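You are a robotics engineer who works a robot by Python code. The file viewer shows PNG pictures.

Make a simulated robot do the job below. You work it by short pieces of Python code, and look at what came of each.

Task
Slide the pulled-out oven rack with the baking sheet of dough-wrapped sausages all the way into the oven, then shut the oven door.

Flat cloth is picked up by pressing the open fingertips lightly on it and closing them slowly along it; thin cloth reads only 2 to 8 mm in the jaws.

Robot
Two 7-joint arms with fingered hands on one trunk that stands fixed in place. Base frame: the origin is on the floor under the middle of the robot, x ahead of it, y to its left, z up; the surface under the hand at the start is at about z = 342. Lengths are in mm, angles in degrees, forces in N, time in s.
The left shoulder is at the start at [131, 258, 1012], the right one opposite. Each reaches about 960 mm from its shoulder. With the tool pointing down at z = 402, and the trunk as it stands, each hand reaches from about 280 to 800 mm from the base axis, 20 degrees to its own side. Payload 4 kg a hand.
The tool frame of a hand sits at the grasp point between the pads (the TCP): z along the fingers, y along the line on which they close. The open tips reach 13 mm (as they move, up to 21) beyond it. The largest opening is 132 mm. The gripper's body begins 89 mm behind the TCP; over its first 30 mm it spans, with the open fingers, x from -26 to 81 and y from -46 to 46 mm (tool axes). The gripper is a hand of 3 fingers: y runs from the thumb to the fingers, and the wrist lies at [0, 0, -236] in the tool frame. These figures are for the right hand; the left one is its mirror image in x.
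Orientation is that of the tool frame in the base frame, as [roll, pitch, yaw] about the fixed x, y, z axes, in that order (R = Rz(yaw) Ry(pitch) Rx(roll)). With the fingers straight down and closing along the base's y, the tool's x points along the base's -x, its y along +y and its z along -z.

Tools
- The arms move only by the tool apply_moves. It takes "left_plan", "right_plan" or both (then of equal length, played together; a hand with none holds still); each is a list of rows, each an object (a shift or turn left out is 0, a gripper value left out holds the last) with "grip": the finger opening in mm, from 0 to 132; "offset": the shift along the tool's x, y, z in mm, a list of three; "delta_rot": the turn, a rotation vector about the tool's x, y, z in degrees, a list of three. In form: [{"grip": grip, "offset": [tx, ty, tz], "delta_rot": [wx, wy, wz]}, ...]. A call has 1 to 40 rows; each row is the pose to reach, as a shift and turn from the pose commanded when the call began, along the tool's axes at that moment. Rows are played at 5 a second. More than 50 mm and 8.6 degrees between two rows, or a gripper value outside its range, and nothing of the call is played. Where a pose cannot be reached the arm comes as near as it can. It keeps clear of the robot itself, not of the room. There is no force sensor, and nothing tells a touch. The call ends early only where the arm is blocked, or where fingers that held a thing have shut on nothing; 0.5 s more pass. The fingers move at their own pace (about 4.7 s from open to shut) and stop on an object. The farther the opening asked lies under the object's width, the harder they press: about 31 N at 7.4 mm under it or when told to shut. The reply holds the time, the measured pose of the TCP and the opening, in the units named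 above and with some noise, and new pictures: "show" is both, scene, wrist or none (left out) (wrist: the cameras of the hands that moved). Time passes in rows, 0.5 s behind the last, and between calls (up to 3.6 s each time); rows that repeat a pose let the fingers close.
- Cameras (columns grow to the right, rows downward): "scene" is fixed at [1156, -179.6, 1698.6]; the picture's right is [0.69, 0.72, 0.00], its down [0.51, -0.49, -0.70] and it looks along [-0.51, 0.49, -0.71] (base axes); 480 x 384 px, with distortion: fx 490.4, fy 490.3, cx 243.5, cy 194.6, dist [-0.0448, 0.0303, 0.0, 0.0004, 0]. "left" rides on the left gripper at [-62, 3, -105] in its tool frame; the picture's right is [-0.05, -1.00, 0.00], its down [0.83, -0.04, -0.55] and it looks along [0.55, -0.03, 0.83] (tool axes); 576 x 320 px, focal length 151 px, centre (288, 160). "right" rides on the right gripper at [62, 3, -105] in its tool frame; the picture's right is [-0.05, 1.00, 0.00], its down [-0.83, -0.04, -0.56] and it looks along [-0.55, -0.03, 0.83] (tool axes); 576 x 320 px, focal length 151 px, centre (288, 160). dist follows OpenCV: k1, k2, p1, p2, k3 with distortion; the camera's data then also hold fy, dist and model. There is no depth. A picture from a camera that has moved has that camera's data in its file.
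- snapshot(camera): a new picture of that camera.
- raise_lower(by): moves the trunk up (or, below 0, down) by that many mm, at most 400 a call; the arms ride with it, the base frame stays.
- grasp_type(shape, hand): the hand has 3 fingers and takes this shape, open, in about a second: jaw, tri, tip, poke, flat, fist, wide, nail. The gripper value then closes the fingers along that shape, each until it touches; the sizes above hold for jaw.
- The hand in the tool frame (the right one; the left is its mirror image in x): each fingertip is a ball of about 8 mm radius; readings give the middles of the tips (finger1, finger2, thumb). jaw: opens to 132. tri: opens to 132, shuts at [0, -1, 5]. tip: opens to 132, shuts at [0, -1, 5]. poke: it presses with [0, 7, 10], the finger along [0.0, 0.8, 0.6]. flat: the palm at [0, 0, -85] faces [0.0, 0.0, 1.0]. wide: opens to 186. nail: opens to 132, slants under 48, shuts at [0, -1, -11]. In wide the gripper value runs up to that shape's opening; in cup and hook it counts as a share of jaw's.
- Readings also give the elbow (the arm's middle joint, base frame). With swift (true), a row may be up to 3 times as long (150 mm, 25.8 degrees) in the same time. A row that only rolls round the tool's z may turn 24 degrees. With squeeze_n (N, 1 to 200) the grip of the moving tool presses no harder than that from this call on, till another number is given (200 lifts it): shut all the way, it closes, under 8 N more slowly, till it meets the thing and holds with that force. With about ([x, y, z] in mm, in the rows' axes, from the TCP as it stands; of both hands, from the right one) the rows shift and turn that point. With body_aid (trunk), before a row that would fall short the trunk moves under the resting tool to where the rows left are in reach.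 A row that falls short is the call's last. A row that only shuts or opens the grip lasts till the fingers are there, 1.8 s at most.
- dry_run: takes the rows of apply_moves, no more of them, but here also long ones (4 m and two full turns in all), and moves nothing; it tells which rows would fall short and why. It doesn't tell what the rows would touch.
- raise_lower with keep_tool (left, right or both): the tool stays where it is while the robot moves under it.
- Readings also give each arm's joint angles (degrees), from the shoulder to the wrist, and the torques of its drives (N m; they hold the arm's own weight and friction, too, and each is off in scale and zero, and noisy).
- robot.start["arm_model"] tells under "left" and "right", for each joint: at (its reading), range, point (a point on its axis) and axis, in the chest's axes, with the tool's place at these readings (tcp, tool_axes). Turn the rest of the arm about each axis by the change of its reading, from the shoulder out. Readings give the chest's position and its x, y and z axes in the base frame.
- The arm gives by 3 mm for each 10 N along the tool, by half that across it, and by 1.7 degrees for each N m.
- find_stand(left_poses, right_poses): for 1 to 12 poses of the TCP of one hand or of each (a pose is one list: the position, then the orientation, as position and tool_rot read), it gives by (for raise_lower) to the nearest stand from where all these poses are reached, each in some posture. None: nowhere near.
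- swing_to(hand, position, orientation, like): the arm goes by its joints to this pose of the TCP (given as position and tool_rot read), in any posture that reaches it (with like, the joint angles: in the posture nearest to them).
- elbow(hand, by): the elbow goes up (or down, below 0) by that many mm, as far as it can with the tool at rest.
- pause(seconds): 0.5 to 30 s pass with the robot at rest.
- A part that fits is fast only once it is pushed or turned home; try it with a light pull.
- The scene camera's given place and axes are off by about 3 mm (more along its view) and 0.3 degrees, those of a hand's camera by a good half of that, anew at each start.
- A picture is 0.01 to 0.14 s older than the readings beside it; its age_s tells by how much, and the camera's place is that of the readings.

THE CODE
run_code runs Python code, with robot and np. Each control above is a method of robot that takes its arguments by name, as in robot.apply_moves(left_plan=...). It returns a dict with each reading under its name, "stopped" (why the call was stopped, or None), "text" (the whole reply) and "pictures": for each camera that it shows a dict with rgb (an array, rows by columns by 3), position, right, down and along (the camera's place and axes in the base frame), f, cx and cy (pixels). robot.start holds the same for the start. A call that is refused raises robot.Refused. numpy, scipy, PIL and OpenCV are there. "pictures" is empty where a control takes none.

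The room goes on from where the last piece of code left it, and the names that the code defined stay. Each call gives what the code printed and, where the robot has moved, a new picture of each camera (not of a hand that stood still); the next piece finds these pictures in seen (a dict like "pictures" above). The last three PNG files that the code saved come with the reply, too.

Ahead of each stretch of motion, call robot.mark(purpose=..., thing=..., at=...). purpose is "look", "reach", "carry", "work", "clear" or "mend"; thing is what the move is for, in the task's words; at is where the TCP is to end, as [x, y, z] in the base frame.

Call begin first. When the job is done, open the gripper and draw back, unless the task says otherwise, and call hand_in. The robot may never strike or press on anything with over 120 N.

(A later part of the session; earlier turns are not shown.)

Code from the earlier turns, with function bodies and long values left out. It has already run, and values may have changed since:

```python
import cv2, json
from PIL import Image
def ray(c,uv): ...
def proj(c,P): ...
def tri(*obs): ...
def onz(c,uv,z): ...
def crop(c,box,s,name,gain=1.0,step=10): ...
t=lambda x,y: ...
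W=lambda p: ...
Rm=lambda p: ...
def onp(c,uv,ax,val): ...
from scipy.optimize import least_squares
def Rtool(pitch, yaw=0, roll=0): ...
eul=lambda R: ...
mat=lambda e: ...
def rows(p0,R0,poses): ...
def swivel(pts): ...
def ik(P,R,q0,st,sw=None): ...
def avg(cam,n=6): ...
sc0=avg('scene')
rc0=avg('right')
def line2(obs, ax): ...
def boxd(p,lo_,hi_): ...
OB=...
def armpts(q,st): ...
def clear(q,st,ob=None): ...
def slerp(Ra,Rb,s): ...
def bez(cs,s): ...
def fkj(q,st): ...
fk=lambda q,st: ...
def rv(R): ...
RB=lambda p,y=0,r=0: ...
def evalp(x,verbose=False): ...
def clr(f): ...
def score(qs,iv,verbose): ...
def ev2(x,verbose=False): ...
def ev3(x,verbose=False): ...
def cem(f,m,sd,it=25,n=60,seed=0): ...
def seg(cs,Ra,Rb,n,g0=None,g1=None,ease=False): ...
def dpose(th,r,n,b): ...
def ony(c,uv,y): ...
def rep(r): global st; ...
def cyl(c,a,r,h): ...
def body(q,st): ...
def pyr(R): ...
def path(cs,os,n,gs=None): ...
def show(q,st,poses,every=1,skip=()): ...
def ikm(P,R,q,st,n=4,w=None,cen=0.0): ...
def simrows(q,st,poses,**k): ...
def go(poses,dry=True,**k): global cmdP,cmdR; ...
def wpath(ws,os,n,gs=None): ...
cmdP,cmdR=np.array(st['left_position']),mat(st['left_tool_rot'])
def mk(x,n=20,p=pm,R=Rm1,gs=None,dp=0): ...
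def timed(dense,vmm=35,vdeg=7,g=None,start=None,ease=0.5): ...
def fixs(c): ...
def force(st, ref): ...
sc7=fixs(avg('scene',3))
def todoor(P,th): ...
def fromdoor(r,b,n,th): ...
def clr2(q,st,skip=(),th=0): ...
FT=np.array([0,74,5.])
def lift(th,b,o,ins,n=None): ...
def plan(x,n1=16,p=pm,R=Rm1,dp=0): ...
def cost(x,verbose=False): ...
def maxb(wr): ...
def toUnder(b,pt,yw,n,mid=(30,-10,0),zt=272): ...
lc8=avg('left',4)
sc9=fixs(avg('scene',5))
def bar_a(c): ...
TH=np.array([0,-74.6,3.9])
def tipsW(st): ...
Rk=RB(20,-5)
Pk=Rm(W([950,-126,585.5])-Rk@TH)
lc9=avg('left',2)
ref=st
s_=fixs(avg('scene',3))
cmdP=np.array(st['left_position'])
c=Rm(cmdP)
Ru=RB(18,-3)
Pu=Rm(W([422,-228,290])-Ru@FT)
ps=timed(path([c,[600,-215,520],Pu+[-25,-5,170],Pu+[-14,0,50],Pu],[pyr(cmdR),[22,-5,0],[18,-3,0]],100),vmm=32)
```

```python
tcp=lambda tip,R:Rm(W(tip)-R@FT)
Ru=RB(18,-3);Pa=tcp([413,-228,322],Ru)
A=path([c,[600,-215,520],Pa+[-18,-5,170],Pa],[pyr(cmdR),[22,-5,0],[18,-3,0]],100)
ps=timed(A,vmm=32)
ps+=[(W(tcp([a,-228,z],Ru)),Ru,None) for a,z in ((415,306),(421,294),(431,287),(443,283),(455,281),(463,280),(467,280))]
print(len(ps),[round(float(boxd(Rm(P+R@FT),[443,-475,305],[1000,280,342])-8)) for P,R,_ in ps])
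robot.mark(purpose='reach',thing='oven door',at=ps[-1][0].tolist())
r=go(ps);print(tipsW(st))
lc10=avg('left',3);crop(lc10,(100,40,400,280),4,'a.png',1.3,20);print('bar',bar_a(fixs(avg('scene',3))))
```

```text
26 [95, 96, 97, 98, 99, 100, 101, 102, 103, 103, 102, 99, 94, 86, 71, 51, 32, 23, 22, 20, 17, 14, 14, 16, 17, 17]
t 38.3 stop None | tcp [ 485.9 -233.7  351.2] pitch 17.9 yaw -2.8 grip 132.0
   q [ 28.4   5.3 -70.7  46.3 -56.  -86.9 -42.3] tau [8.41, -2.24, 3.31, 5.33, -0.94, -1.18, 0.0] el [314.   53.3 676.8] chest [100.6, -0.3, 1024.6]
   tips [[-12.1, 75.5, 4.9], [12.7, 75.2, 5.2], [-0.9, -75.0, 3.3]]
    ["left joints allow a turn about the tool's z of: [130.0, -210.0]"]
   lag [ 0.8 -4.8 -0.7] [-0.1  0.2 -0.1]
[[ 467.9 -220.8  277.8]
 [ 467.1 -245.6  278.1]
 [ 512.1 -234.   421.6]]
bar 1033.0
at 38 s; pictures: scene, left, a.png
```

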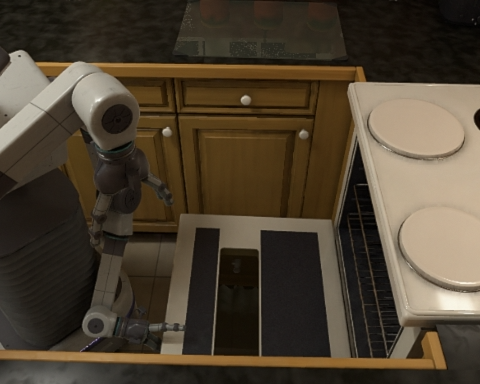

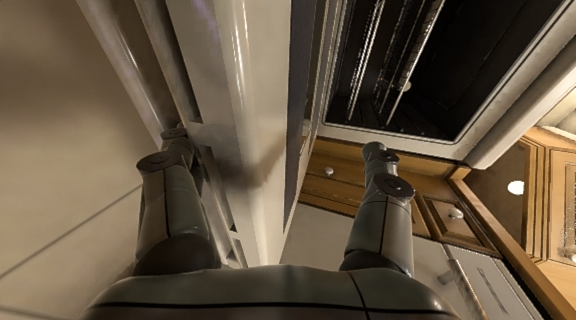

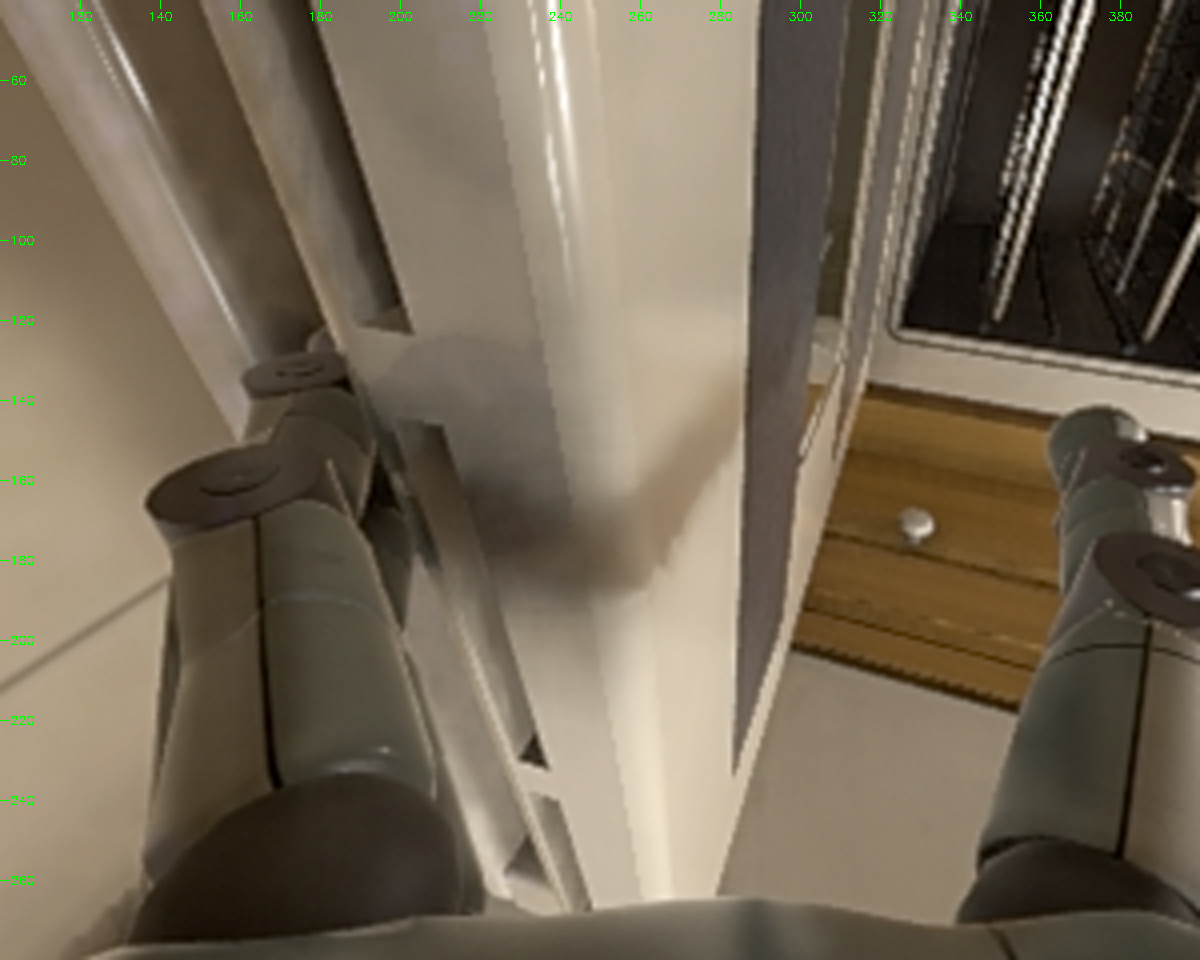

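```python
print('lower edge',line2([(lc8,(233.5,120)),(lc10,(181,120))],1),onp(lc10,(181,120),0,443))
print('slot corner',*[(Rm(a),b) for a,b in [tri((lc8,(246.5,120)),(lc10,(210.5,146)))]])
print('slot corner2',*[(Rm(a),b) for a,b in [tri((lc8,(257.5,191)),(lc10,(237,232)))]])
print('handle low',line2([(lc8,(197,120)),(lc10,(145,120))],1))
print('strip',line2([(lc8,(295,120)),(lc10,(287,120)),(sc9,(185,325))],1))
print('gasket corner low',onp(lc10,(321.5,122),1,-414),'top',onp(lc10,(461,143),1,-414))
print('cooktop under',onp(lc10,(463,162),1,-478),onp(lc10,(470,169),1,-478),onp(lc10,(484,170),1,-478))
print('door hinge end',onp(lc10,(317,135),1,-475),onp(sc9,(331.5,219.5),2,342))
crop(lc10,(300,90,520,200),6,'a.png',1.2)
```

```text
lower edge (array([441. , 307.5]), array([0., 0.])) [ 443.  -197.4  304.8]
slot corner (array([ 444.9, -212. ,  317.5]), [0.6, 0.6])
slot corner2 (array([ 444. , -303.1,  318.4]), [0.3, 0.3])
handle low (array([465.3, 233.8]), array([-0., -0.]))
strip (array([502.2, 344. ]), array([ 0.1, -0.1,  0. ]))
gasket corner low [1026.4 -414.   334.4] top [1032.1 -414.   833.6]
cooktop under [1015.5 -478.   869.6] [ 972.  -478.   868.7] [ 983.3 -478.   914.1]
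door hinge end [1020.3 -475.   325.2] [1000.6  262.4  342. ]
at 38 s; pictures: a.png
```

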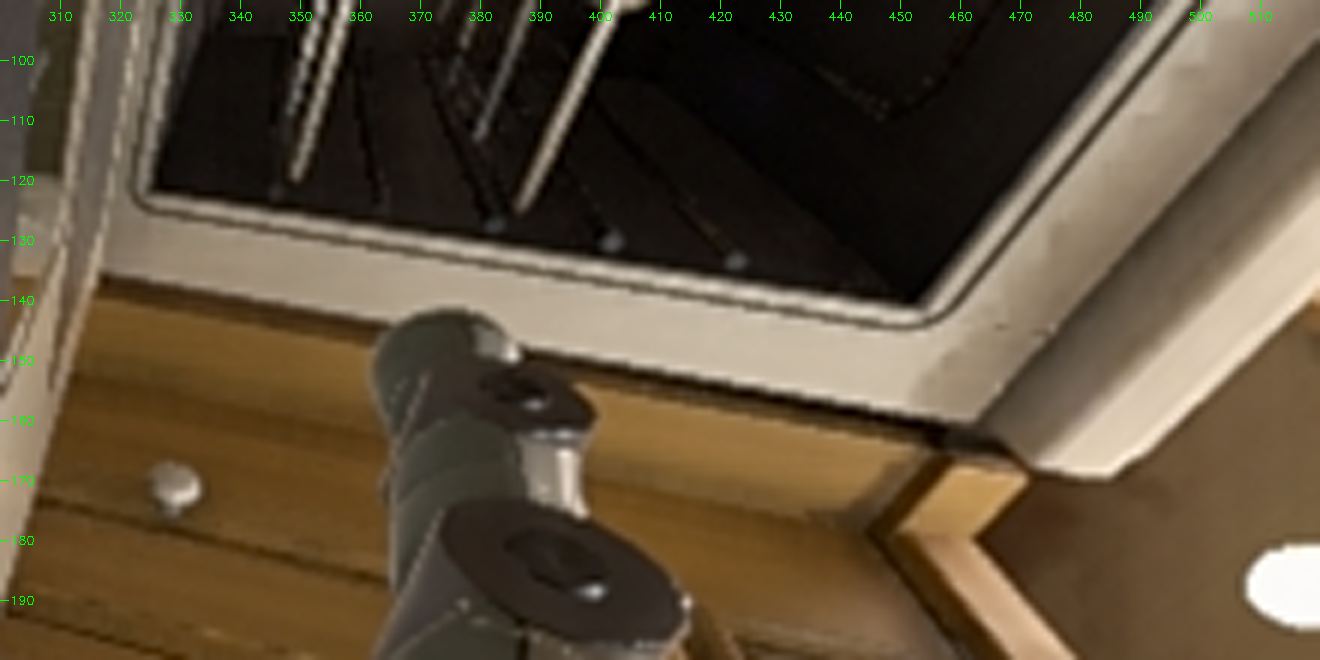

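```python
HG=np.array([987.5,318.5]);DR=543.5;DI=24.5;DT=39
def arc(th,b=-233,ins=None):
    p=np.interp(th,[0,25,60,90],[18,20,32,29]);yw=np.interp(th,[0,30],[-3,0])
    ins=np.interp(th,[0,40,90],[24,24,20]) if ins is None else ins
    n=DI-DT-8-max(0,p-th)*0.6
    return lift(th,b,[p,yw,0],ins,n)
ths=np.arange(0,91,5);B=[arc(t_) for t_ in ths]
for th,(q,e),(P,R,_) in zip(ths,simrows(np.array(st['left_joint angles']),st,B),B):
    pts=fk(q,st)[2];print(th,Rm(P).round(),q.round(),round(e),'el',Rm(pts[3]).round(),'wr',Rm(pts[5]).round(),clr2(q,st,('trunk','chest'),th))
cmdP=np.array(st['left_position'])
print(robot.dry_run(left_plan=rows(cmdP,cmdR,B))['text'])
ref=st
ps=[arc(t_) for t_ in (-0.3,0.7,2,4,6.5,9,11.5,14,16.5,19,21.5,24,26.5,28.7,30)]
robot.mark(purpose='work',thing='oven door',at=arc(90)[0].tolist())
r=go(ps);print(tipsW(st),force(st,ref))
lc11=avg('left',2);sc11=fixs(avg('scene',3));crop(lc11,(100,40,400,280),4,'a.png',1.3,20);crop(sc11,(100,140,420,370),4,'b.png',1.4,20);print('bar',bar_a(sc11))
```

```text
0 [ 486. -234.  357.] [ 28.   6. -70.  48. -56. -87. -43.] 0 el [315.  58. 674.] wr [ 262. -222.  430.] (np.float64(57.503308608854354), 'door')
5 [ 486. -234.  405.] [ 26.  12. -69.  63. -56. -91. -51.] 0 el [330.  89. 675.] wr [ 262. -224.  480.] (np.float64(61.76816806201033), 'door')
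10 [ 490. -234.  453.] [ 25.  16. -67.  75. -56. -95. -59.] 0 el [342. 110. 678.] wr [ 267. -226.  529.] (np.float64(65.98851116752337), 'door')
15 [ 499. -234.  500.] [ 25.  19. -66.  85. -55. -98. -65.] 0 el [354. 124. 682.] wr [ 276. -228.  578.] (np.float64(70.09855426927462), 'door')
20 [ 512. -233.  546.] [  25.   21.  -64.   94.  -54. -100.  -71.] 0 el [367. 133. 686.] wr [ 289. -229.  626.] (np.float64(73.98318181591901), 'door')
25 [ 528. -233.  589.] [  26.   23.  -62.  101.  -53. -102.  -77.] 0 el [379. 136. 690.] wr [ 306. -231.  670.] (np.float64(77.27594085221543), 'door')
30 [ 549. -233.  629.] [  27.   25.  -59.  107.  -50. -103.  -83.] 0 el [392. 136. 695.] wr [ 329. -233.  717.] (np.float64(79.78748354059267), 'door')
35 [ 574. -233.  668.] [  29.   26.  -55.  113.  -46. -104.  -89.] 0 el [407. 134. 701.] wr [ 357. -233.  762.] (np.float64(82.41220625094489), 'door')
40 [ 602. -233.  704.] [  32.   27.  -51.  117.  -41. -105.  -95.] 0 el [423. 128. 707.] wr [ 388. -233.  805.] (np.float64(84.96085951243981), 'door')
45 [ 633. -233.  738.] [  35.   28.  -46.  119.  -36. -105. -100.] 0 el [440. 119. 714.] wr [ 422. -233.  845.] (np.float64(87.47518021414612), 'door')
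50 [ 667. -233.  770.] [  39.   28.  -42.  120.  -30. -106. -105.] 0 el [457. 108. 724.] wr [ 459. -233.  883.] (np.float64(84.59533719549742), 'rhand')
55 [ 703. -233.  799.] [  43.   29.  -37.  119.  -24. -105. -109.] 0 el [475.  96. 735.] wr [ 499. -233.  918.] (np.float64(56.16419940312802), 'rhand')
60 [ 742. -233.  824.] [  48.   29.  -33.  116.  -18. -105. -113.] 0 el [493.  84. 749.] wr [ 542. -233.  949.] (np.float64(38.45802168991147), 'rhand')
65 [ 781. -233.  847.] [  52.   30.  -30.  112.  -15. -102. -116.] 0 el [510.  76. 764.] wr [ 580. -233.  971.] (np.float64(29.262201158203013), 'rhand')
70 [ 822. -233.  867.] [  56.   31.  -28.  107.  -12.  -99. -118.] 0 el [525.  68. 780.] wr [ 619. -233.  989.] (np.float64(33.44623002321569), 'rhand')
75 [ 864. -233.  883.] [  60.   32.  -27.  100.  -10.  -95. -120.] 0 el [539.  60. 797.] wr [ 660. -233. 1003.] (np.float64(49.971178034171054), 'rhand')
80 [ 907. -233.  896.] [  65.   32.  -27.   93.   -8.  -90. -122.] 0 el [551.  51. 815.] wr [ 703. -233. 1014.] (np.float64(31.474252940552006), 'stove')
85 [ 952. -233.  905.] [  69.   32.  -28.   84.   -6.  -84. -123.] 0 el [562.  40. 833.] wr [ 746. -233. 1021.] (np.float64(31.924829312873158), 'stove')
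90 [ 997. -233.  909.] [  74.   32.  -29.   74.   -5.  -78. -125.] 0 el [572.  26. 854.] wr [ 790. -233. 1024.] (np.float64(5.241209845858624), 'stove')
every row is in reach
left fingertips at the last pose, as now bent (base frame): [[834.0, 527.0, 843.0], [852.0, 511.0, 844.0], [893.0, 570.0, 976.0]]
t 41.8 stop None | tcp [ 547.1 -231.2  624.7] pitch 21.2 yaw 0.2 grip 132.0
   q [  24.6   22.5  -56.3  106.7  -53.7 -101.9  -84.4] tau [13.67, -0.82, 7.72, 12.2, -4.03, -0.48, 0.04] el [373.7 140.6 688.6] chest [100.2, 0.3, 1025.3]
   tips [[-11.6, 74.7, 5.9], [12.1, 72.7, 5.1], [-0.9, -75.0, 3.3]]
    ["left joints allow a turn about the tool's z of: [100.0, -150.0]"]
   lag [-2.   1.8 -4.7] [-0.5  0.2  0.1]
[[ 525.5 -219.5  552.9]
 [ 525.6 -243.2  555.1]
 [ 577.3 -230.3  693.4]] [ -1.   -3.5 -17. ]
bar 1033.0
at 42 s; pictures: scene, left, a.png, b.png
```

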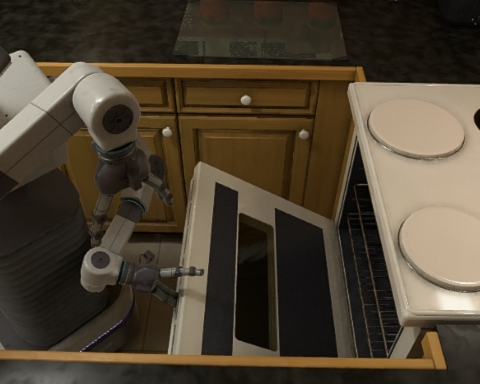

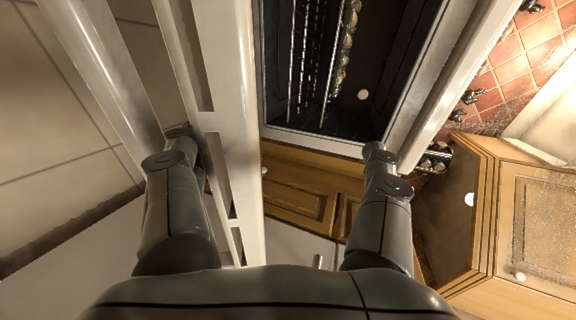

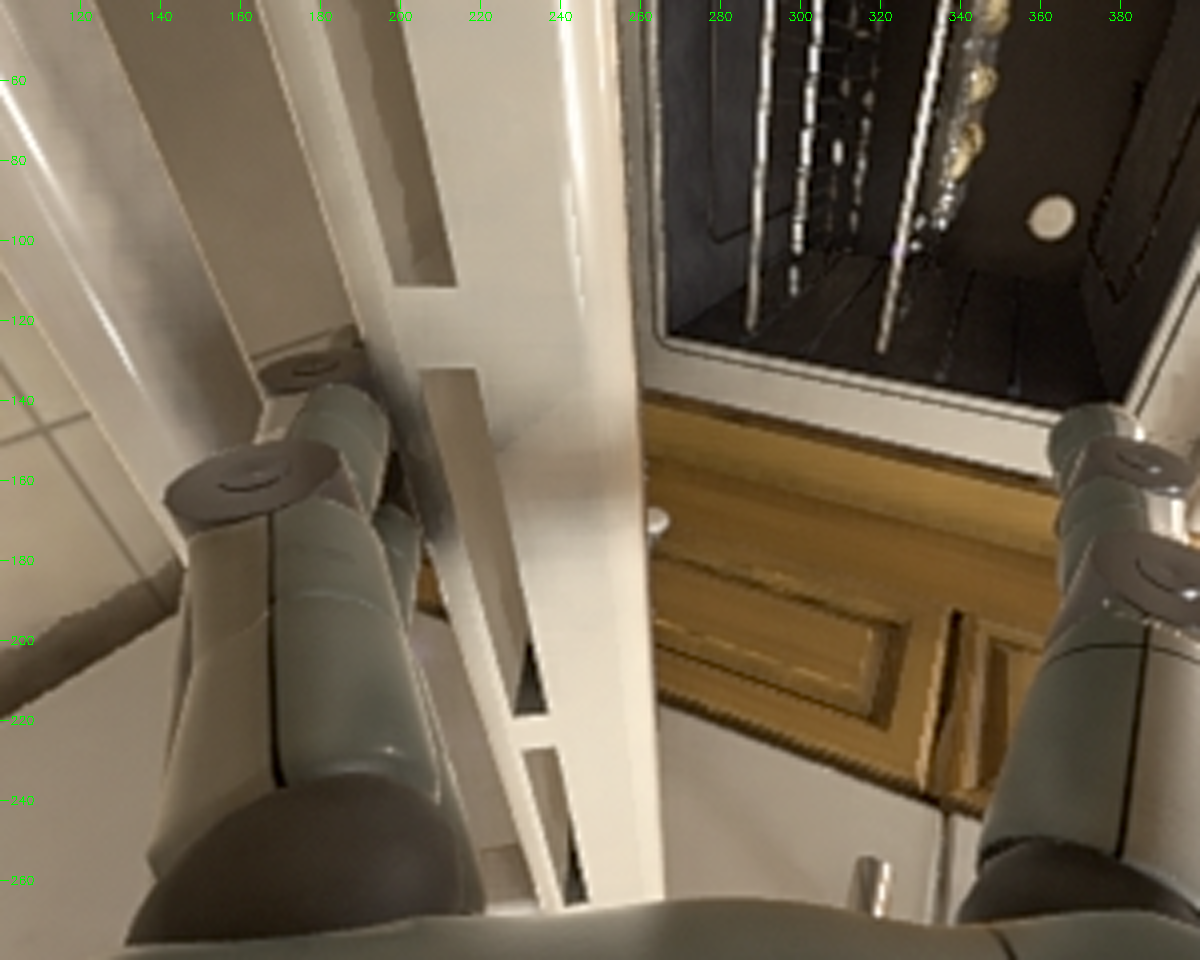

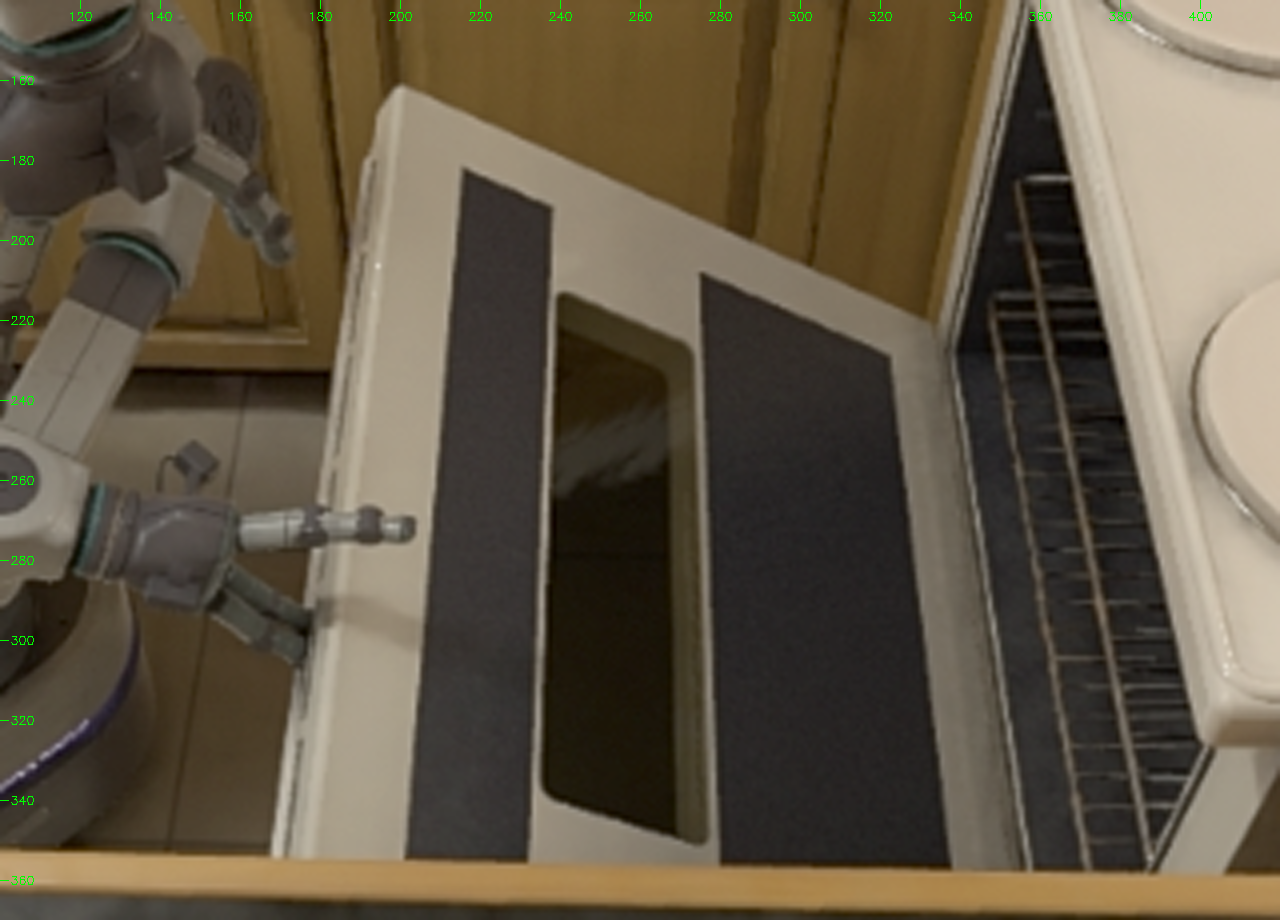

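```python
F0=[onp(sc9,uv,2,343) for uv in [(196.2,227.8),(219.5,228.5),(261,230.3),(317.5,232.5)]];print(F0)
F1=[onp(sc11,uv,1,f[1]) for uv,f in zip([(215.7,182),(238,191.8),(275.2,207.8),(322.7,228.8)],F0)];print(F1)
G0=[np.array([444.9,-212,317.5]),np.array([444,-303.1,318.4])];G1=[onp(lc11,(218.7,132),1,-212),onp(lc11,(237.3,218.5),1,-303.1)];print(G1)
def fit(P0s,P1s):
    def f(x):
        c,s=np.cos(np.radians(x[2])),np.sin(np.radians(x[2]));o=[]
        for a,b in zip(P0s,P1s):
            da,dz=a[0]-x[0],a[2]-x[1];o+=[x[0]+da*c+dz*s-b[0],x[1]-da*s+dz*c-b[2]]
        return o
    s=least_squares(f,[987,318,30]);return s.x,s.fun
print(fit(F0,F1),fit(F0+G0,F1+G1),sep='\n')
x=fit(F0+G0,F1+G1)[0];print('tips in door frame',todoor(tipsW(st),x[2]),todoor(np.array(G1),x[2]))
print('cover front, scene',[onp(sc0,(399.5,240),2,z) for z in (925,935,945)])
print('cover, right cam',[[onp(rc0,uv,2,z).round() for uv in ((460,231),(480,227))] for z in (925,935,945)])
```

```text
[array([504.4, 212.7, 343. ]), array([589.2, 210.9, 343. ]), array([739.5, 205. , 343. ]), array([943., 198., 343.])]
[array([584.2, 212.7, 575.9]), array([657.4, 210.9, 533.2]), array([785. , 205. , 463.3]), array([959.2, 198. , 363.8])]
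[array([ 518.9, -212. ,  585.8]), array([ 518.3, -303.1,  586.3])]
(array([989. , 313.6,  29.4]), array([-2.9,  1.3, -2.2,  2.3,  1.1, -1.6,  4.1, -2. ]))
(array([987.8, 313.4,  29.6]), array([-2.1,  2. , -1.6,  2.8,  1.5, -1.6,  4.2, -2.5, -1.2, -0.7, -0.9,  0. ]))
tips in door frame [[ 517.5 -219.5  -24.3]
 [ 518.5 -243.2  -22.4]
 [ 541.9 -230.3  123.4]] [[ 539.5 -212.     1. ]
 [ 540.2 -303.1    1.1]]
cover front, scene [array([ 997.5, -305.3,  925. ]), array([ 993.5, -313.6,  935. ]), array([ 989.5, -321.9,  945. ])]
cover, right cam [[array([1021., -296.,  925.]), array([1038., -257.,  925.])], [array([ 995., -297.,  935.]), array([1011., -260.,  935.])], [array([ 969., -298.,  945.]), array([ 985., -263.,  945.])]]
at 42 s; pictures: none, as the robot has not moved
```

```python
HG=np.array([988,314.]);DR=543;DI=29;DT=40
print(todoor(tipsW(st),29.6))
def arc(th,b=-231.5,ins=None):
    p=np.interp(th,[30,60,90],[21.7,28,27])
    ins=np.interp(th,[30,90],[22,20]) if ins is None else ins
    return lift(th,b,[p,0,0],ins,DI-DT-8)
ref=st
ps=[arc(t_) for t_ in [31.3,33.5]+list(np.arange(36,73,3))+[74.5,77,79,80]]
r=go(ps);print(tipsW(st),force(st,ref))
lc12=avg('left',2);sc12=fixs(avg('scene',3));rc12=avg('right',2);crop(lc12,(100,20,460,280),3,'a.png',1.2,20);crop(sc12,(180,60,480,370),3,'b.png',1.3,20);crop(rc12,(276,20,576,320),3,'c.png',1.2,20)
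```

```text
[[ 520.1 -219.5  -20.7]
 [ 521.1 -243.2  -18.8]
 [ 544.5 -230.3  127. ]]
t 46.1 stop None | tcp [ 906.8 -228.   895. ] pitch 28.0 yaw 0.3 grip 131.5
   q [  62.2   31.   -24.8   95.2  -12.1  -89.6 -122.9] tau [21.9, 6.85, 8.61, 6.87, -1.99, 1.23, 0.02] el [546.5  53.2 801.6] chest [101.3, 1.3, 1024.8]
   tips [[-12.6, 70.5, 5.4], [11.6, 71.9, 5.5], [-0.9, -75.0, 3.3]]
    ["left joints allow a turn about the tool's z of: [80.0, -260.0]"]
   lag [-1.3  3.5  1.5] [0.7 0.3 0. ]
[[ 878.4 -215.5  830.2]
 [ 878.  -239.7  828.9]
 [ 944.9 -226.9  959.7]] [-32.7   8.8  -4. ]
at 46 s; pictures: scene, left, a.png, b.png, c.png
```

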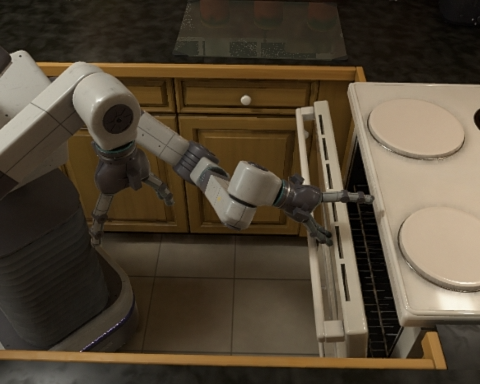

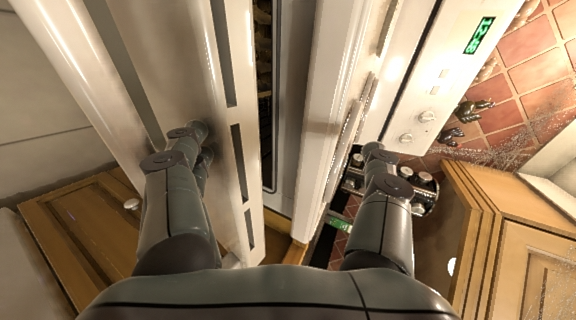

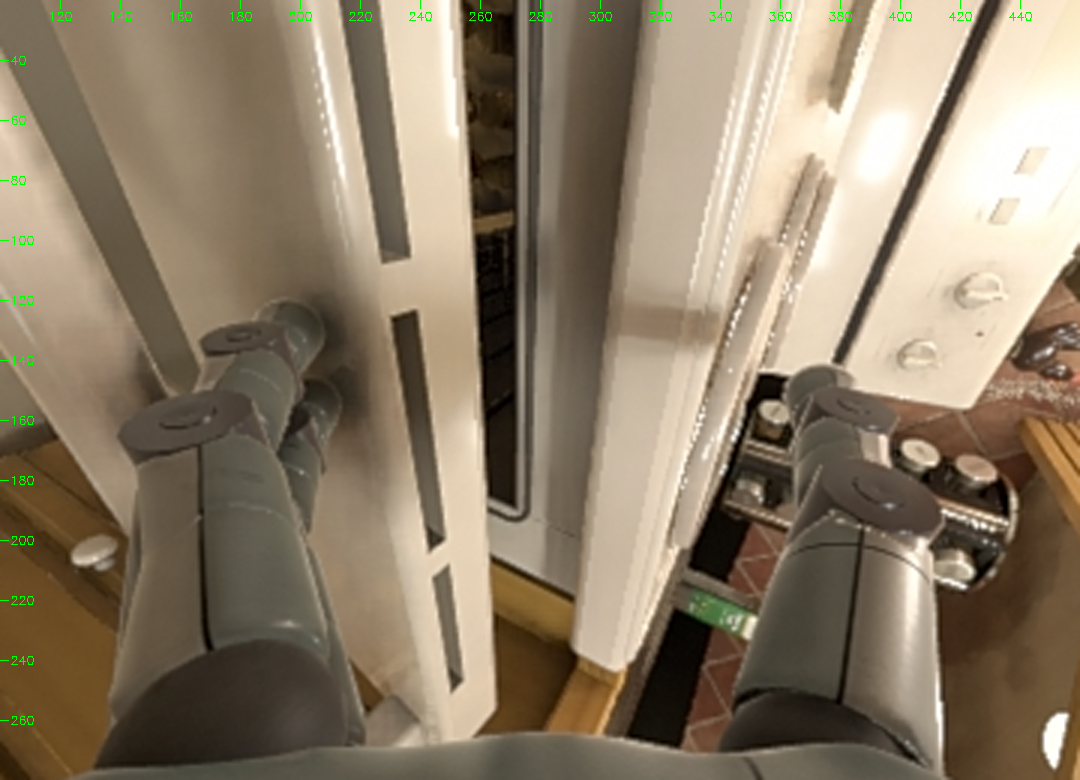

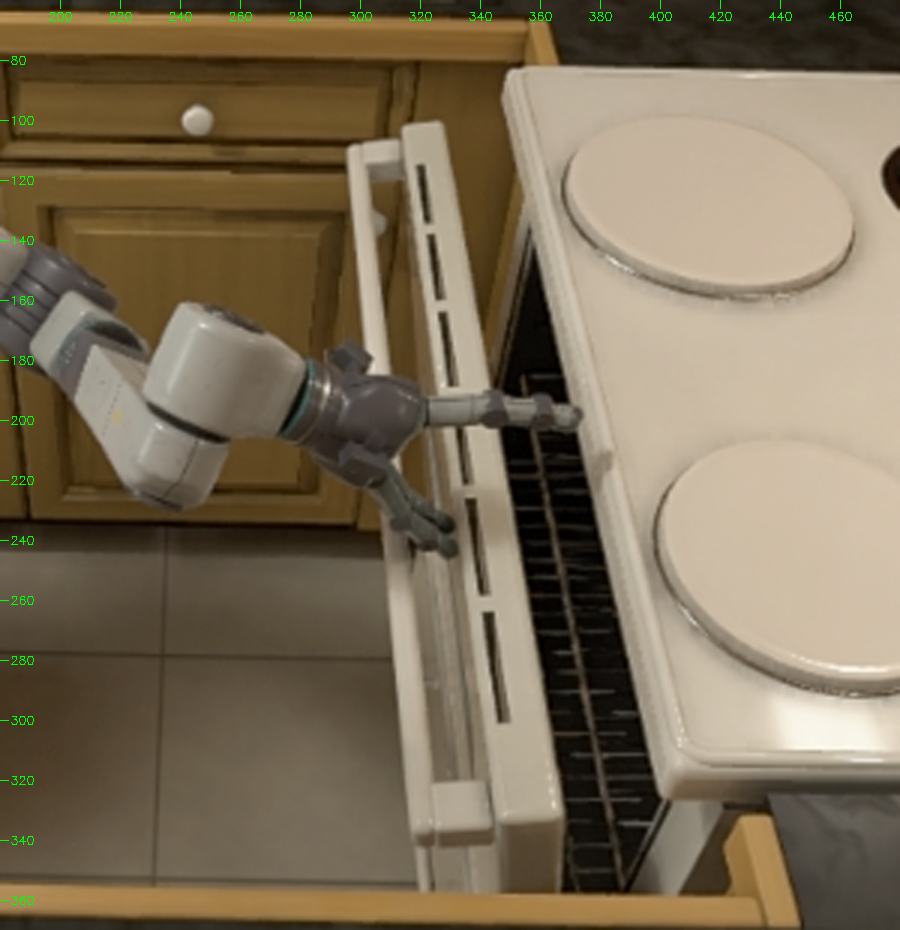

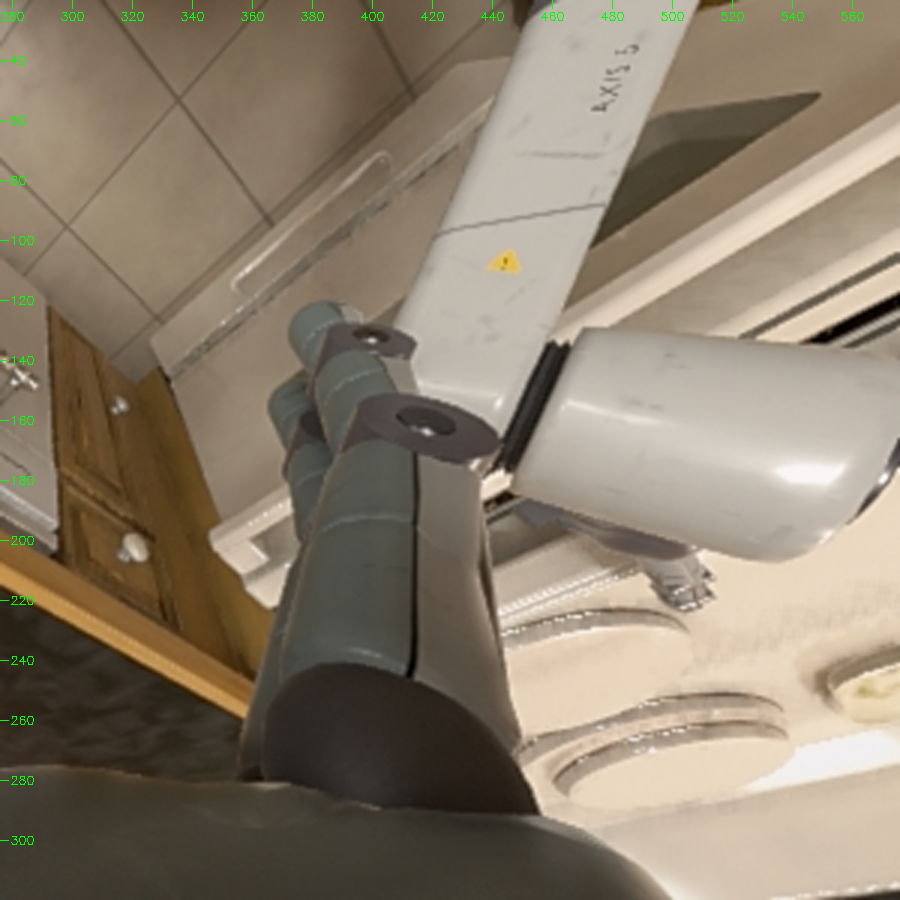

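```python
print('bar',bar_a(sc12));print(onp(lc12,(238.5,123.5),1,-212),onp(lc12,(247.5,200),1,-303.1))
ref=st
ps=[arc(t_) for t_ in (81,82.5,84,85.5,86.8,87.8,88.5,89)]
r=go(ps);print(tipsW(st),force(st,ref))
lc13=avg('left',2);sc13=fixs(avg('scene',3));crop(lc13,(100,20,460,280),3,'a.png',1.2,20);crop(sc13,(280,60,480,370),3,'b.png',1.3,20)
```

```text
bar 993.0
[ 899.8 -212.   850.8] [ 898.6 -303.1  850.8]
t 48.2 stop None | tcp [ 987.8 -227.8  907.2] pitch 27.0 yaw 0.3 grip 131.9
   q [  70.9   31.5  -25.9   79.    -9.1  -78.9 -124.7] tau [19.62, 3.82, 5.65, 6.81, -0.61, 0.1, 0.12] el [566.1  35.4 837.4] chest [101.4, 1.7, 1024.7]
   tips [[-12.1, 76.0, 3.4], [11.9, 75.9, 3.8], [-0.9, -75.0, 3.3]]
    ["left joints allow a turn about the tool's z of: [70.0, -330.0]"]
   lag [-1.3  3.7  2.5] [-0.   0.3 -0. ]
[[ 956.2 -215.8  837.9]
 [ 956.7 -239.8  837.8]
 [1024.7 -226.7  972.5]] [6.3 1.4 3.5]
at 48 s; pictures: scene, left, a.png, b.png
```

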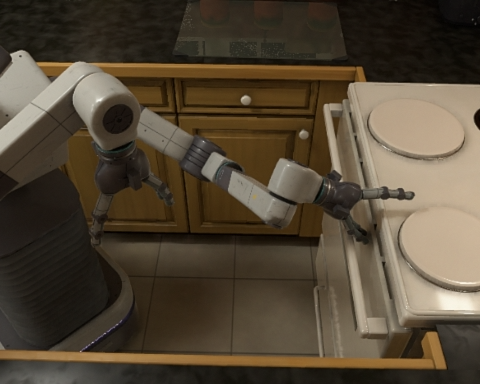

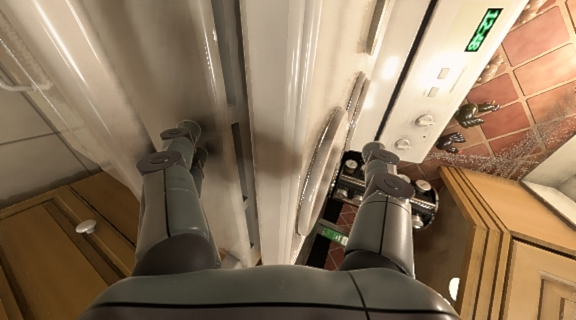

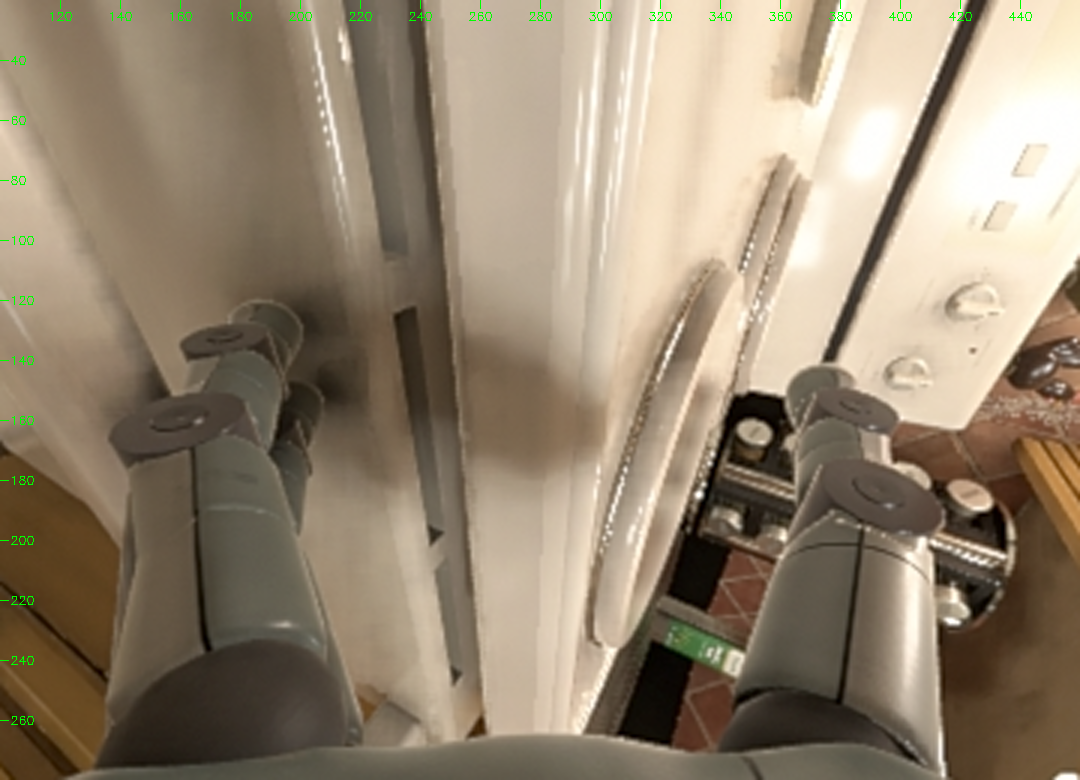

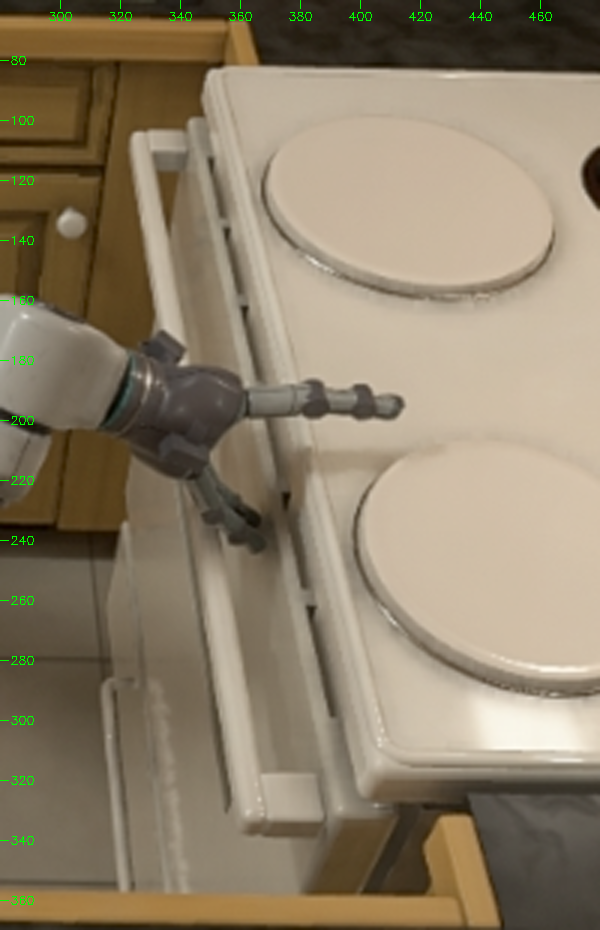

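```python
for nm,c in (('at stop',sc7),('door 30',sc11),('door 80',sc12)):
    o=[]
    for y,x0 in ((280,366),(300,369),(320,372),(340,375)):
        g=c['rgb'][y-2:y+2,x0:x0+14].astype(float);g=(g[...,0]-0.6*g[...,2]).mean(0);g=np.maximum(g-np.median(g),0);x=x0+.5+(g**3@np.arange(14))/(g**3).sum();o.append(onp(c,(x,y),2,586.5)[0])
    print(nm,np.array(o))
for uv,b in (((238.5,122.5),-212),((247.7,197),-303.1)):
    P=onp(lc13,uv,1,b);print(P,np.degrees(np.arctan2(P[2]-HG[1],HG[0]-P[0]))-0.4)
a=np.hstack([c['rgb'][170:360,330:420] for c in (sc7,sc12)]);Image.fromarray(cv2.resize((255*(a/255.)**0.6).astype(np.uint8),None,fx=5,fy=5,interpolation=cv2.INTER_CUBIC)).save('a.png')
crop(sc13,(360,290,450,365),10,'b.png',1.7)
```

```text
at stop [1033.2 1033.3 1033.2 1033.1]
door 30 [1033.3 1033.4 1033.1 1033.1]
door 80 [1033.1 1033.1 1032.9 1033.2]
[ 984.5 -212.   861.9] 89.23189460066659
[ 985.7 -303.1  859.9] 89.35690130266742
at 48 s; pictures: a.png, b.png
```

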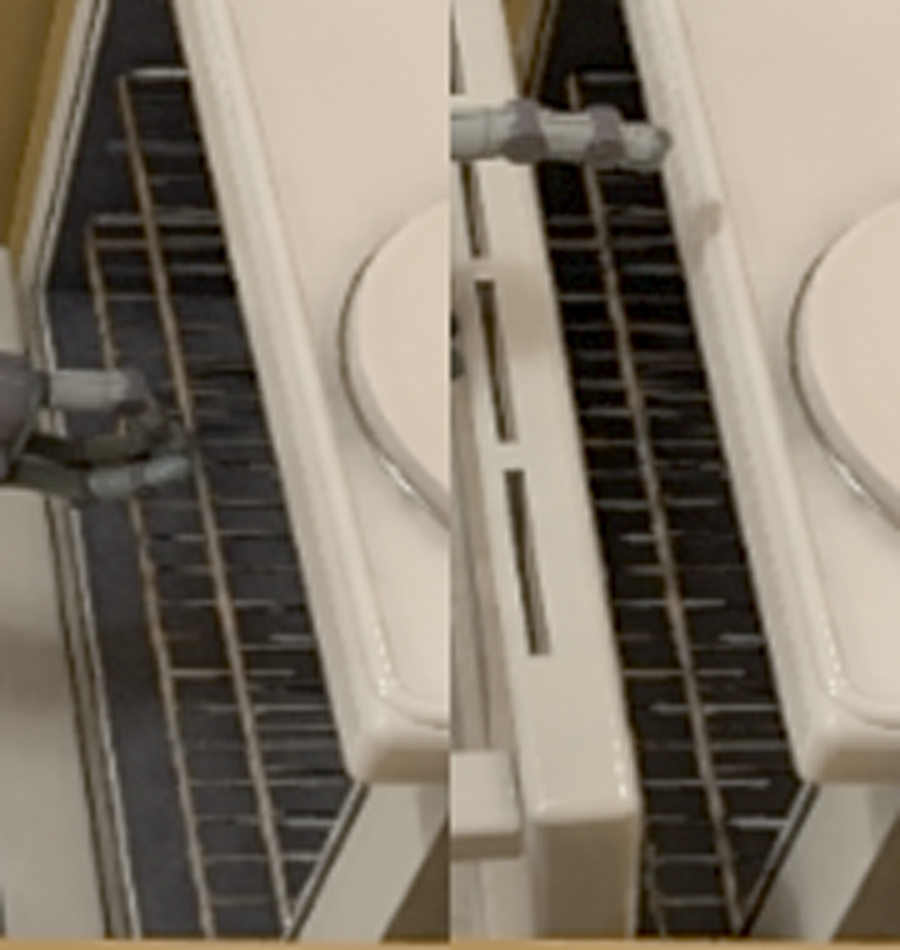

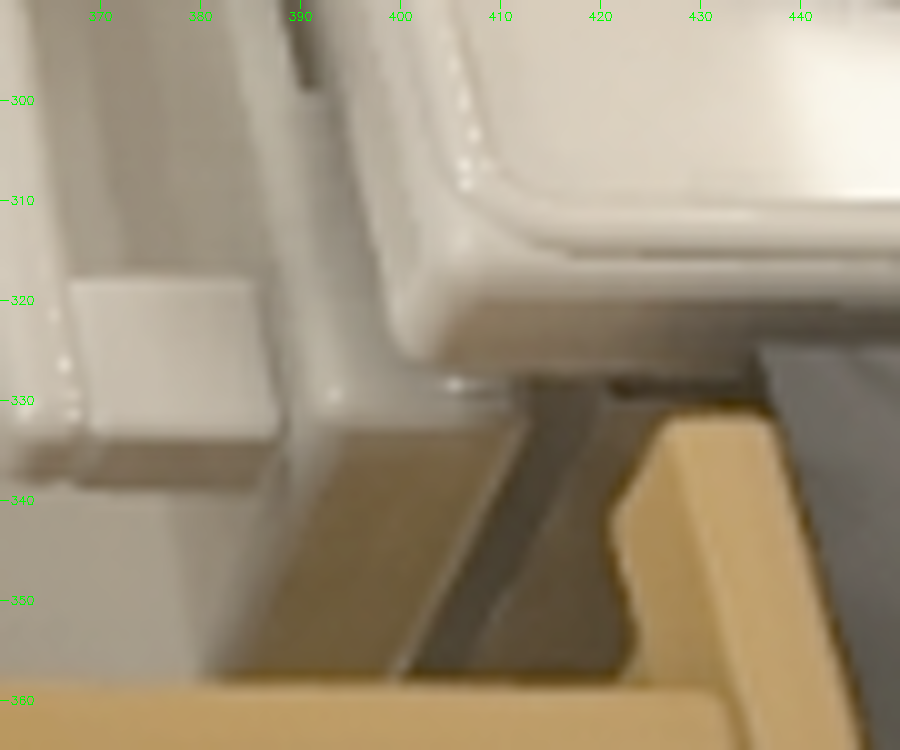

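```python
ref=st;c=Rm(cmdP)
r=go([(W(c+[d,0,0]),cmdR,None) for d in (3,7,10,13,15)]);print(tipsW(st),force(st,ref),Rm(np.array(st['left_position'])-ref['left_position']))
sc14=fixs(avg('scene',3));crop(sc14,(360,290,450,365),10,'b.png',1.7)
def shift(a,b,box=(352,300,392,345)):
    x0,y0,x1,y1=box;A=a['rgb'].mean(2).astype(np.float32);B=b['rgb'].mean(2).astype(np.float32)
    M=np.array([[1,0,x0],[0,1,y0]],np.float32);_,M=cv2.findTransformECC(A[y0:y1,x0:x1].copy(),B,M,cv2.MOTION_TRANSLATION,(3,100,1e-6),None,1)
    return round(float(M[0,2]-x0)*2.0,2)
print('handle moved mm',shift(sc13,sc14))
```

```text
t 49.7 stop None | tcp [ 998.5 -229.7  906.5] pitch 28.2 yaw 0.2 grip 131.9
   q [  73.1   31.   -26.3   75.4   -7.7  -77.7 -125.7] tau [23.28, 6.6, 8.01, 4.45, -1.55, 1.7, 0.13] el [567.5  29.3 850.4] chest [99.3, 0.4, 1025.0]
   tips [[-12.9, 79.3, 2.8], [11.8, 78.6, 2.7], [-0.9, -75.0, 3.3]]
    ["left joints allow a turn about the tool's z of: [70.0, -330.0]"]
   lag [-5.6  1.8  1.8] [1.2 0.2 0.2]
[[ 963.5 -216.7  835.3]
 [ 963.8 -241.4  835.9]
 [1036.9 -229.   971. ]] [-17.8   3.8  -2.4] [10.7 -2.  -0.7]
handle moved mm 3.97
at 50 s; pictures: scene, left, b.png
```

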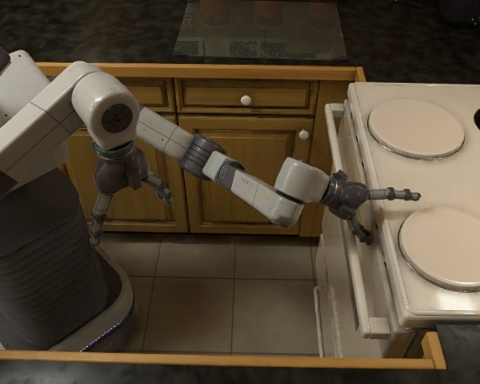

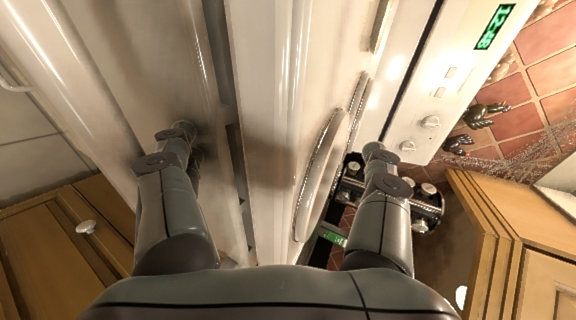

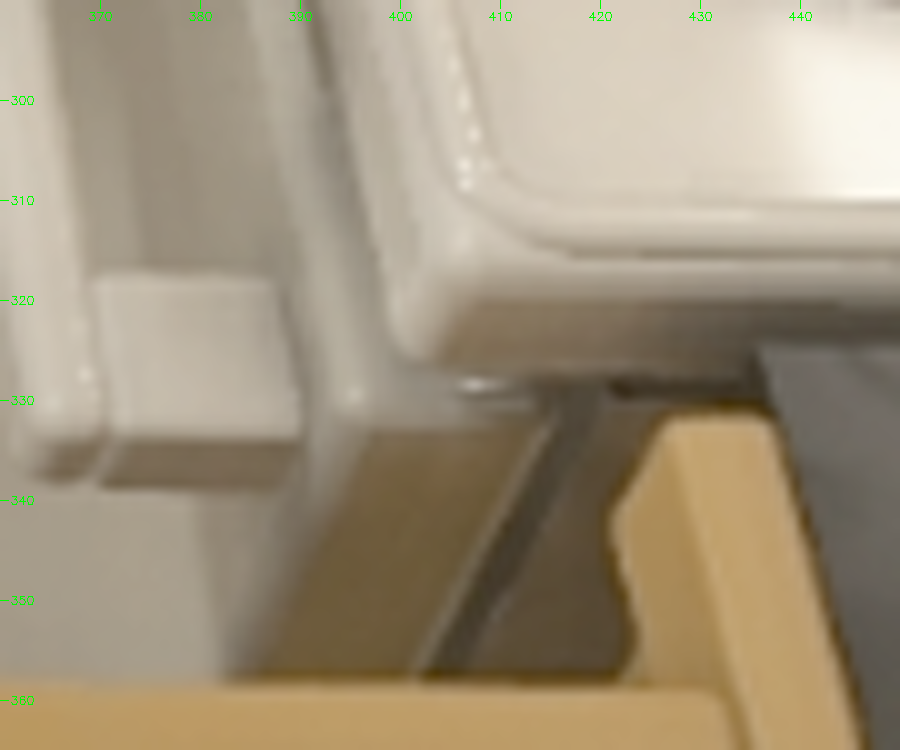

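```python
c=Rm(cmdP)
r=go([(W(c+[d,0,0]),cmdR,None) for d in (2,4)]);print(tipsW(st),force(st,ref))
sc15=fixs(avg('scene',3));print('handle moved mm',shift(sc14,sc15))
```

```text
t 50.6 stop None | tcp [1000.1 -228.8  905. ] pitch 29.1 yaw 0.2 grip 131.8
   q [  73.4   30.9  -26.2   74.9   -6.9  -78.  -126.3] tau [24.8, 9.12, 9.42, 4.23, -2.36, 2.52, 0.09] el [565.5  25.9 847.5] chest [99.0, -0.1, 1025.0]
   tips [[-12.8, 78.3, 2.9], [11.9, 78.3, 4.3], [-0.9, -75.0, 3.3]]
    ["left joints allow a turn about the tool's z of: [70.0, -330.0]"]
   lag [-7.9  2.7  0.3] [2.1 0.2 0.3]
[[ 964.6 -215.7  835.2]
 [ 965.8 -240.4  834.4]
 [1039.5 -228.3  968.9]] [-23.3   3.1  -4.3]
handle moved mm -0.0
at 51 s; pictures: scene
```

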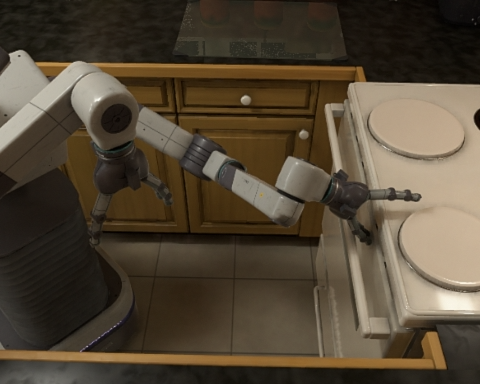

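```python
c=Rm(cmdP)
ps=[(W(c+d),cmdR,None) for d in ([-6,0,1],[-13,0,6],[-19,0,21],[-29,0,41],[-48,4,58],[-76,15,67],[-106,31,70],[-132,46,70],[-146,55,70])]
show(np.array(st['left_joint angles']),st,ps,2,('door',))
robot.mark(purpose='clear',thing='oven door',at=ps[-1][0].tolist())
r=go(ps);print(tipsW(st))
sc16=fixs(avg('scene',5));rc16=avg('right',3);print('handle moved mm',shift(sc15,sc16))
crop(sc16,(0,0,480,384),3,'a.png',1.3,40);crop(rc16,(276,0,576,320),3,'c.png',1.3,20)
d=np.abs(sc16['rgb'].astype(float)*sc0['rgb'][:150,380:].mean()/sc16['rgb'][:150,380:].mean()-sc0['rgb']).mean(2);Image.fromarray(cv2.resize(np.clip(d*5,0,255).astype(np.uint8),None,fx=2,fy=2)).save('b.png')
```

```text
1 [1002. -231.  906.] [27.  0.  0.] [  73.   31.  -27.   73.   -9.  -75. -125.] 0.0 el [566.  24. 848.] sw 49 wr [ 792. -231. 1013.] stove 8
3 [ 989. -231.  926.] [27.  0.  0.] [  74.   31.  -27.   76.   -8.  -79. -126.] 0.0 el [568.  24. 850.] sw 49 wr [ 779. -231. 1033.] stove -4
5 [ 960. -228.  963.] [27.  0.  0.] [  74.   31.  -26.   83.   -8.  -85. -128.] 0.0 el [569.  25. 853.] sw 50 wr [ 750. -227. 1070.] stove 22
7 [ 902. -200.  975.] [27.  0.  0.] [  68.   33.  -22.   98.   -8.  -94. -129.] 0.0 el [561.  52. 831.] sw 52 wr [ 692. -200. 1082.] stove 80
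9 [ 862. -176.  975.] [27.  0.  0.] [  62.   35.  -20.  108.   -8. -100. -129.] 0.0 el [553.  73. 815.] sw 53 wr [ 652. -176. 1082.] rhand 71
t 52.9 stop None | tcp [ 859.1 -171.8  976.3] pitch 26.8 yaw 0.3 grip 131.8
   q [  61.7   35.2  -19.3  110.7   -8.7 -101.3 -129.7] tau [17.75, 4.89, 6.54, 4.63, -0.86, 0.41, 0.06] el [552.5  77.  814.5] chest [101.5, 1.4, 1024.6]
   tips [[-11.7, 74.3, 5.8], [12.4, 74.5, 5.9], [-0.9, -75.0, 3.3]]
    ["left joints allow a turn about the tool's z of: [70.0, -230.0]"]
   lag [-2.9  4.7  1.6] [-0.2  0.3 -0. ]
[[ 830.8 -160.3  907.4]
 [ 830.9 -184.4  907.1]
 [ 895.9 -170.7 1041.8]]
handle moved mm 0.05
at 53 s; pictures: scene, left, a.png, c.png, b.png
```

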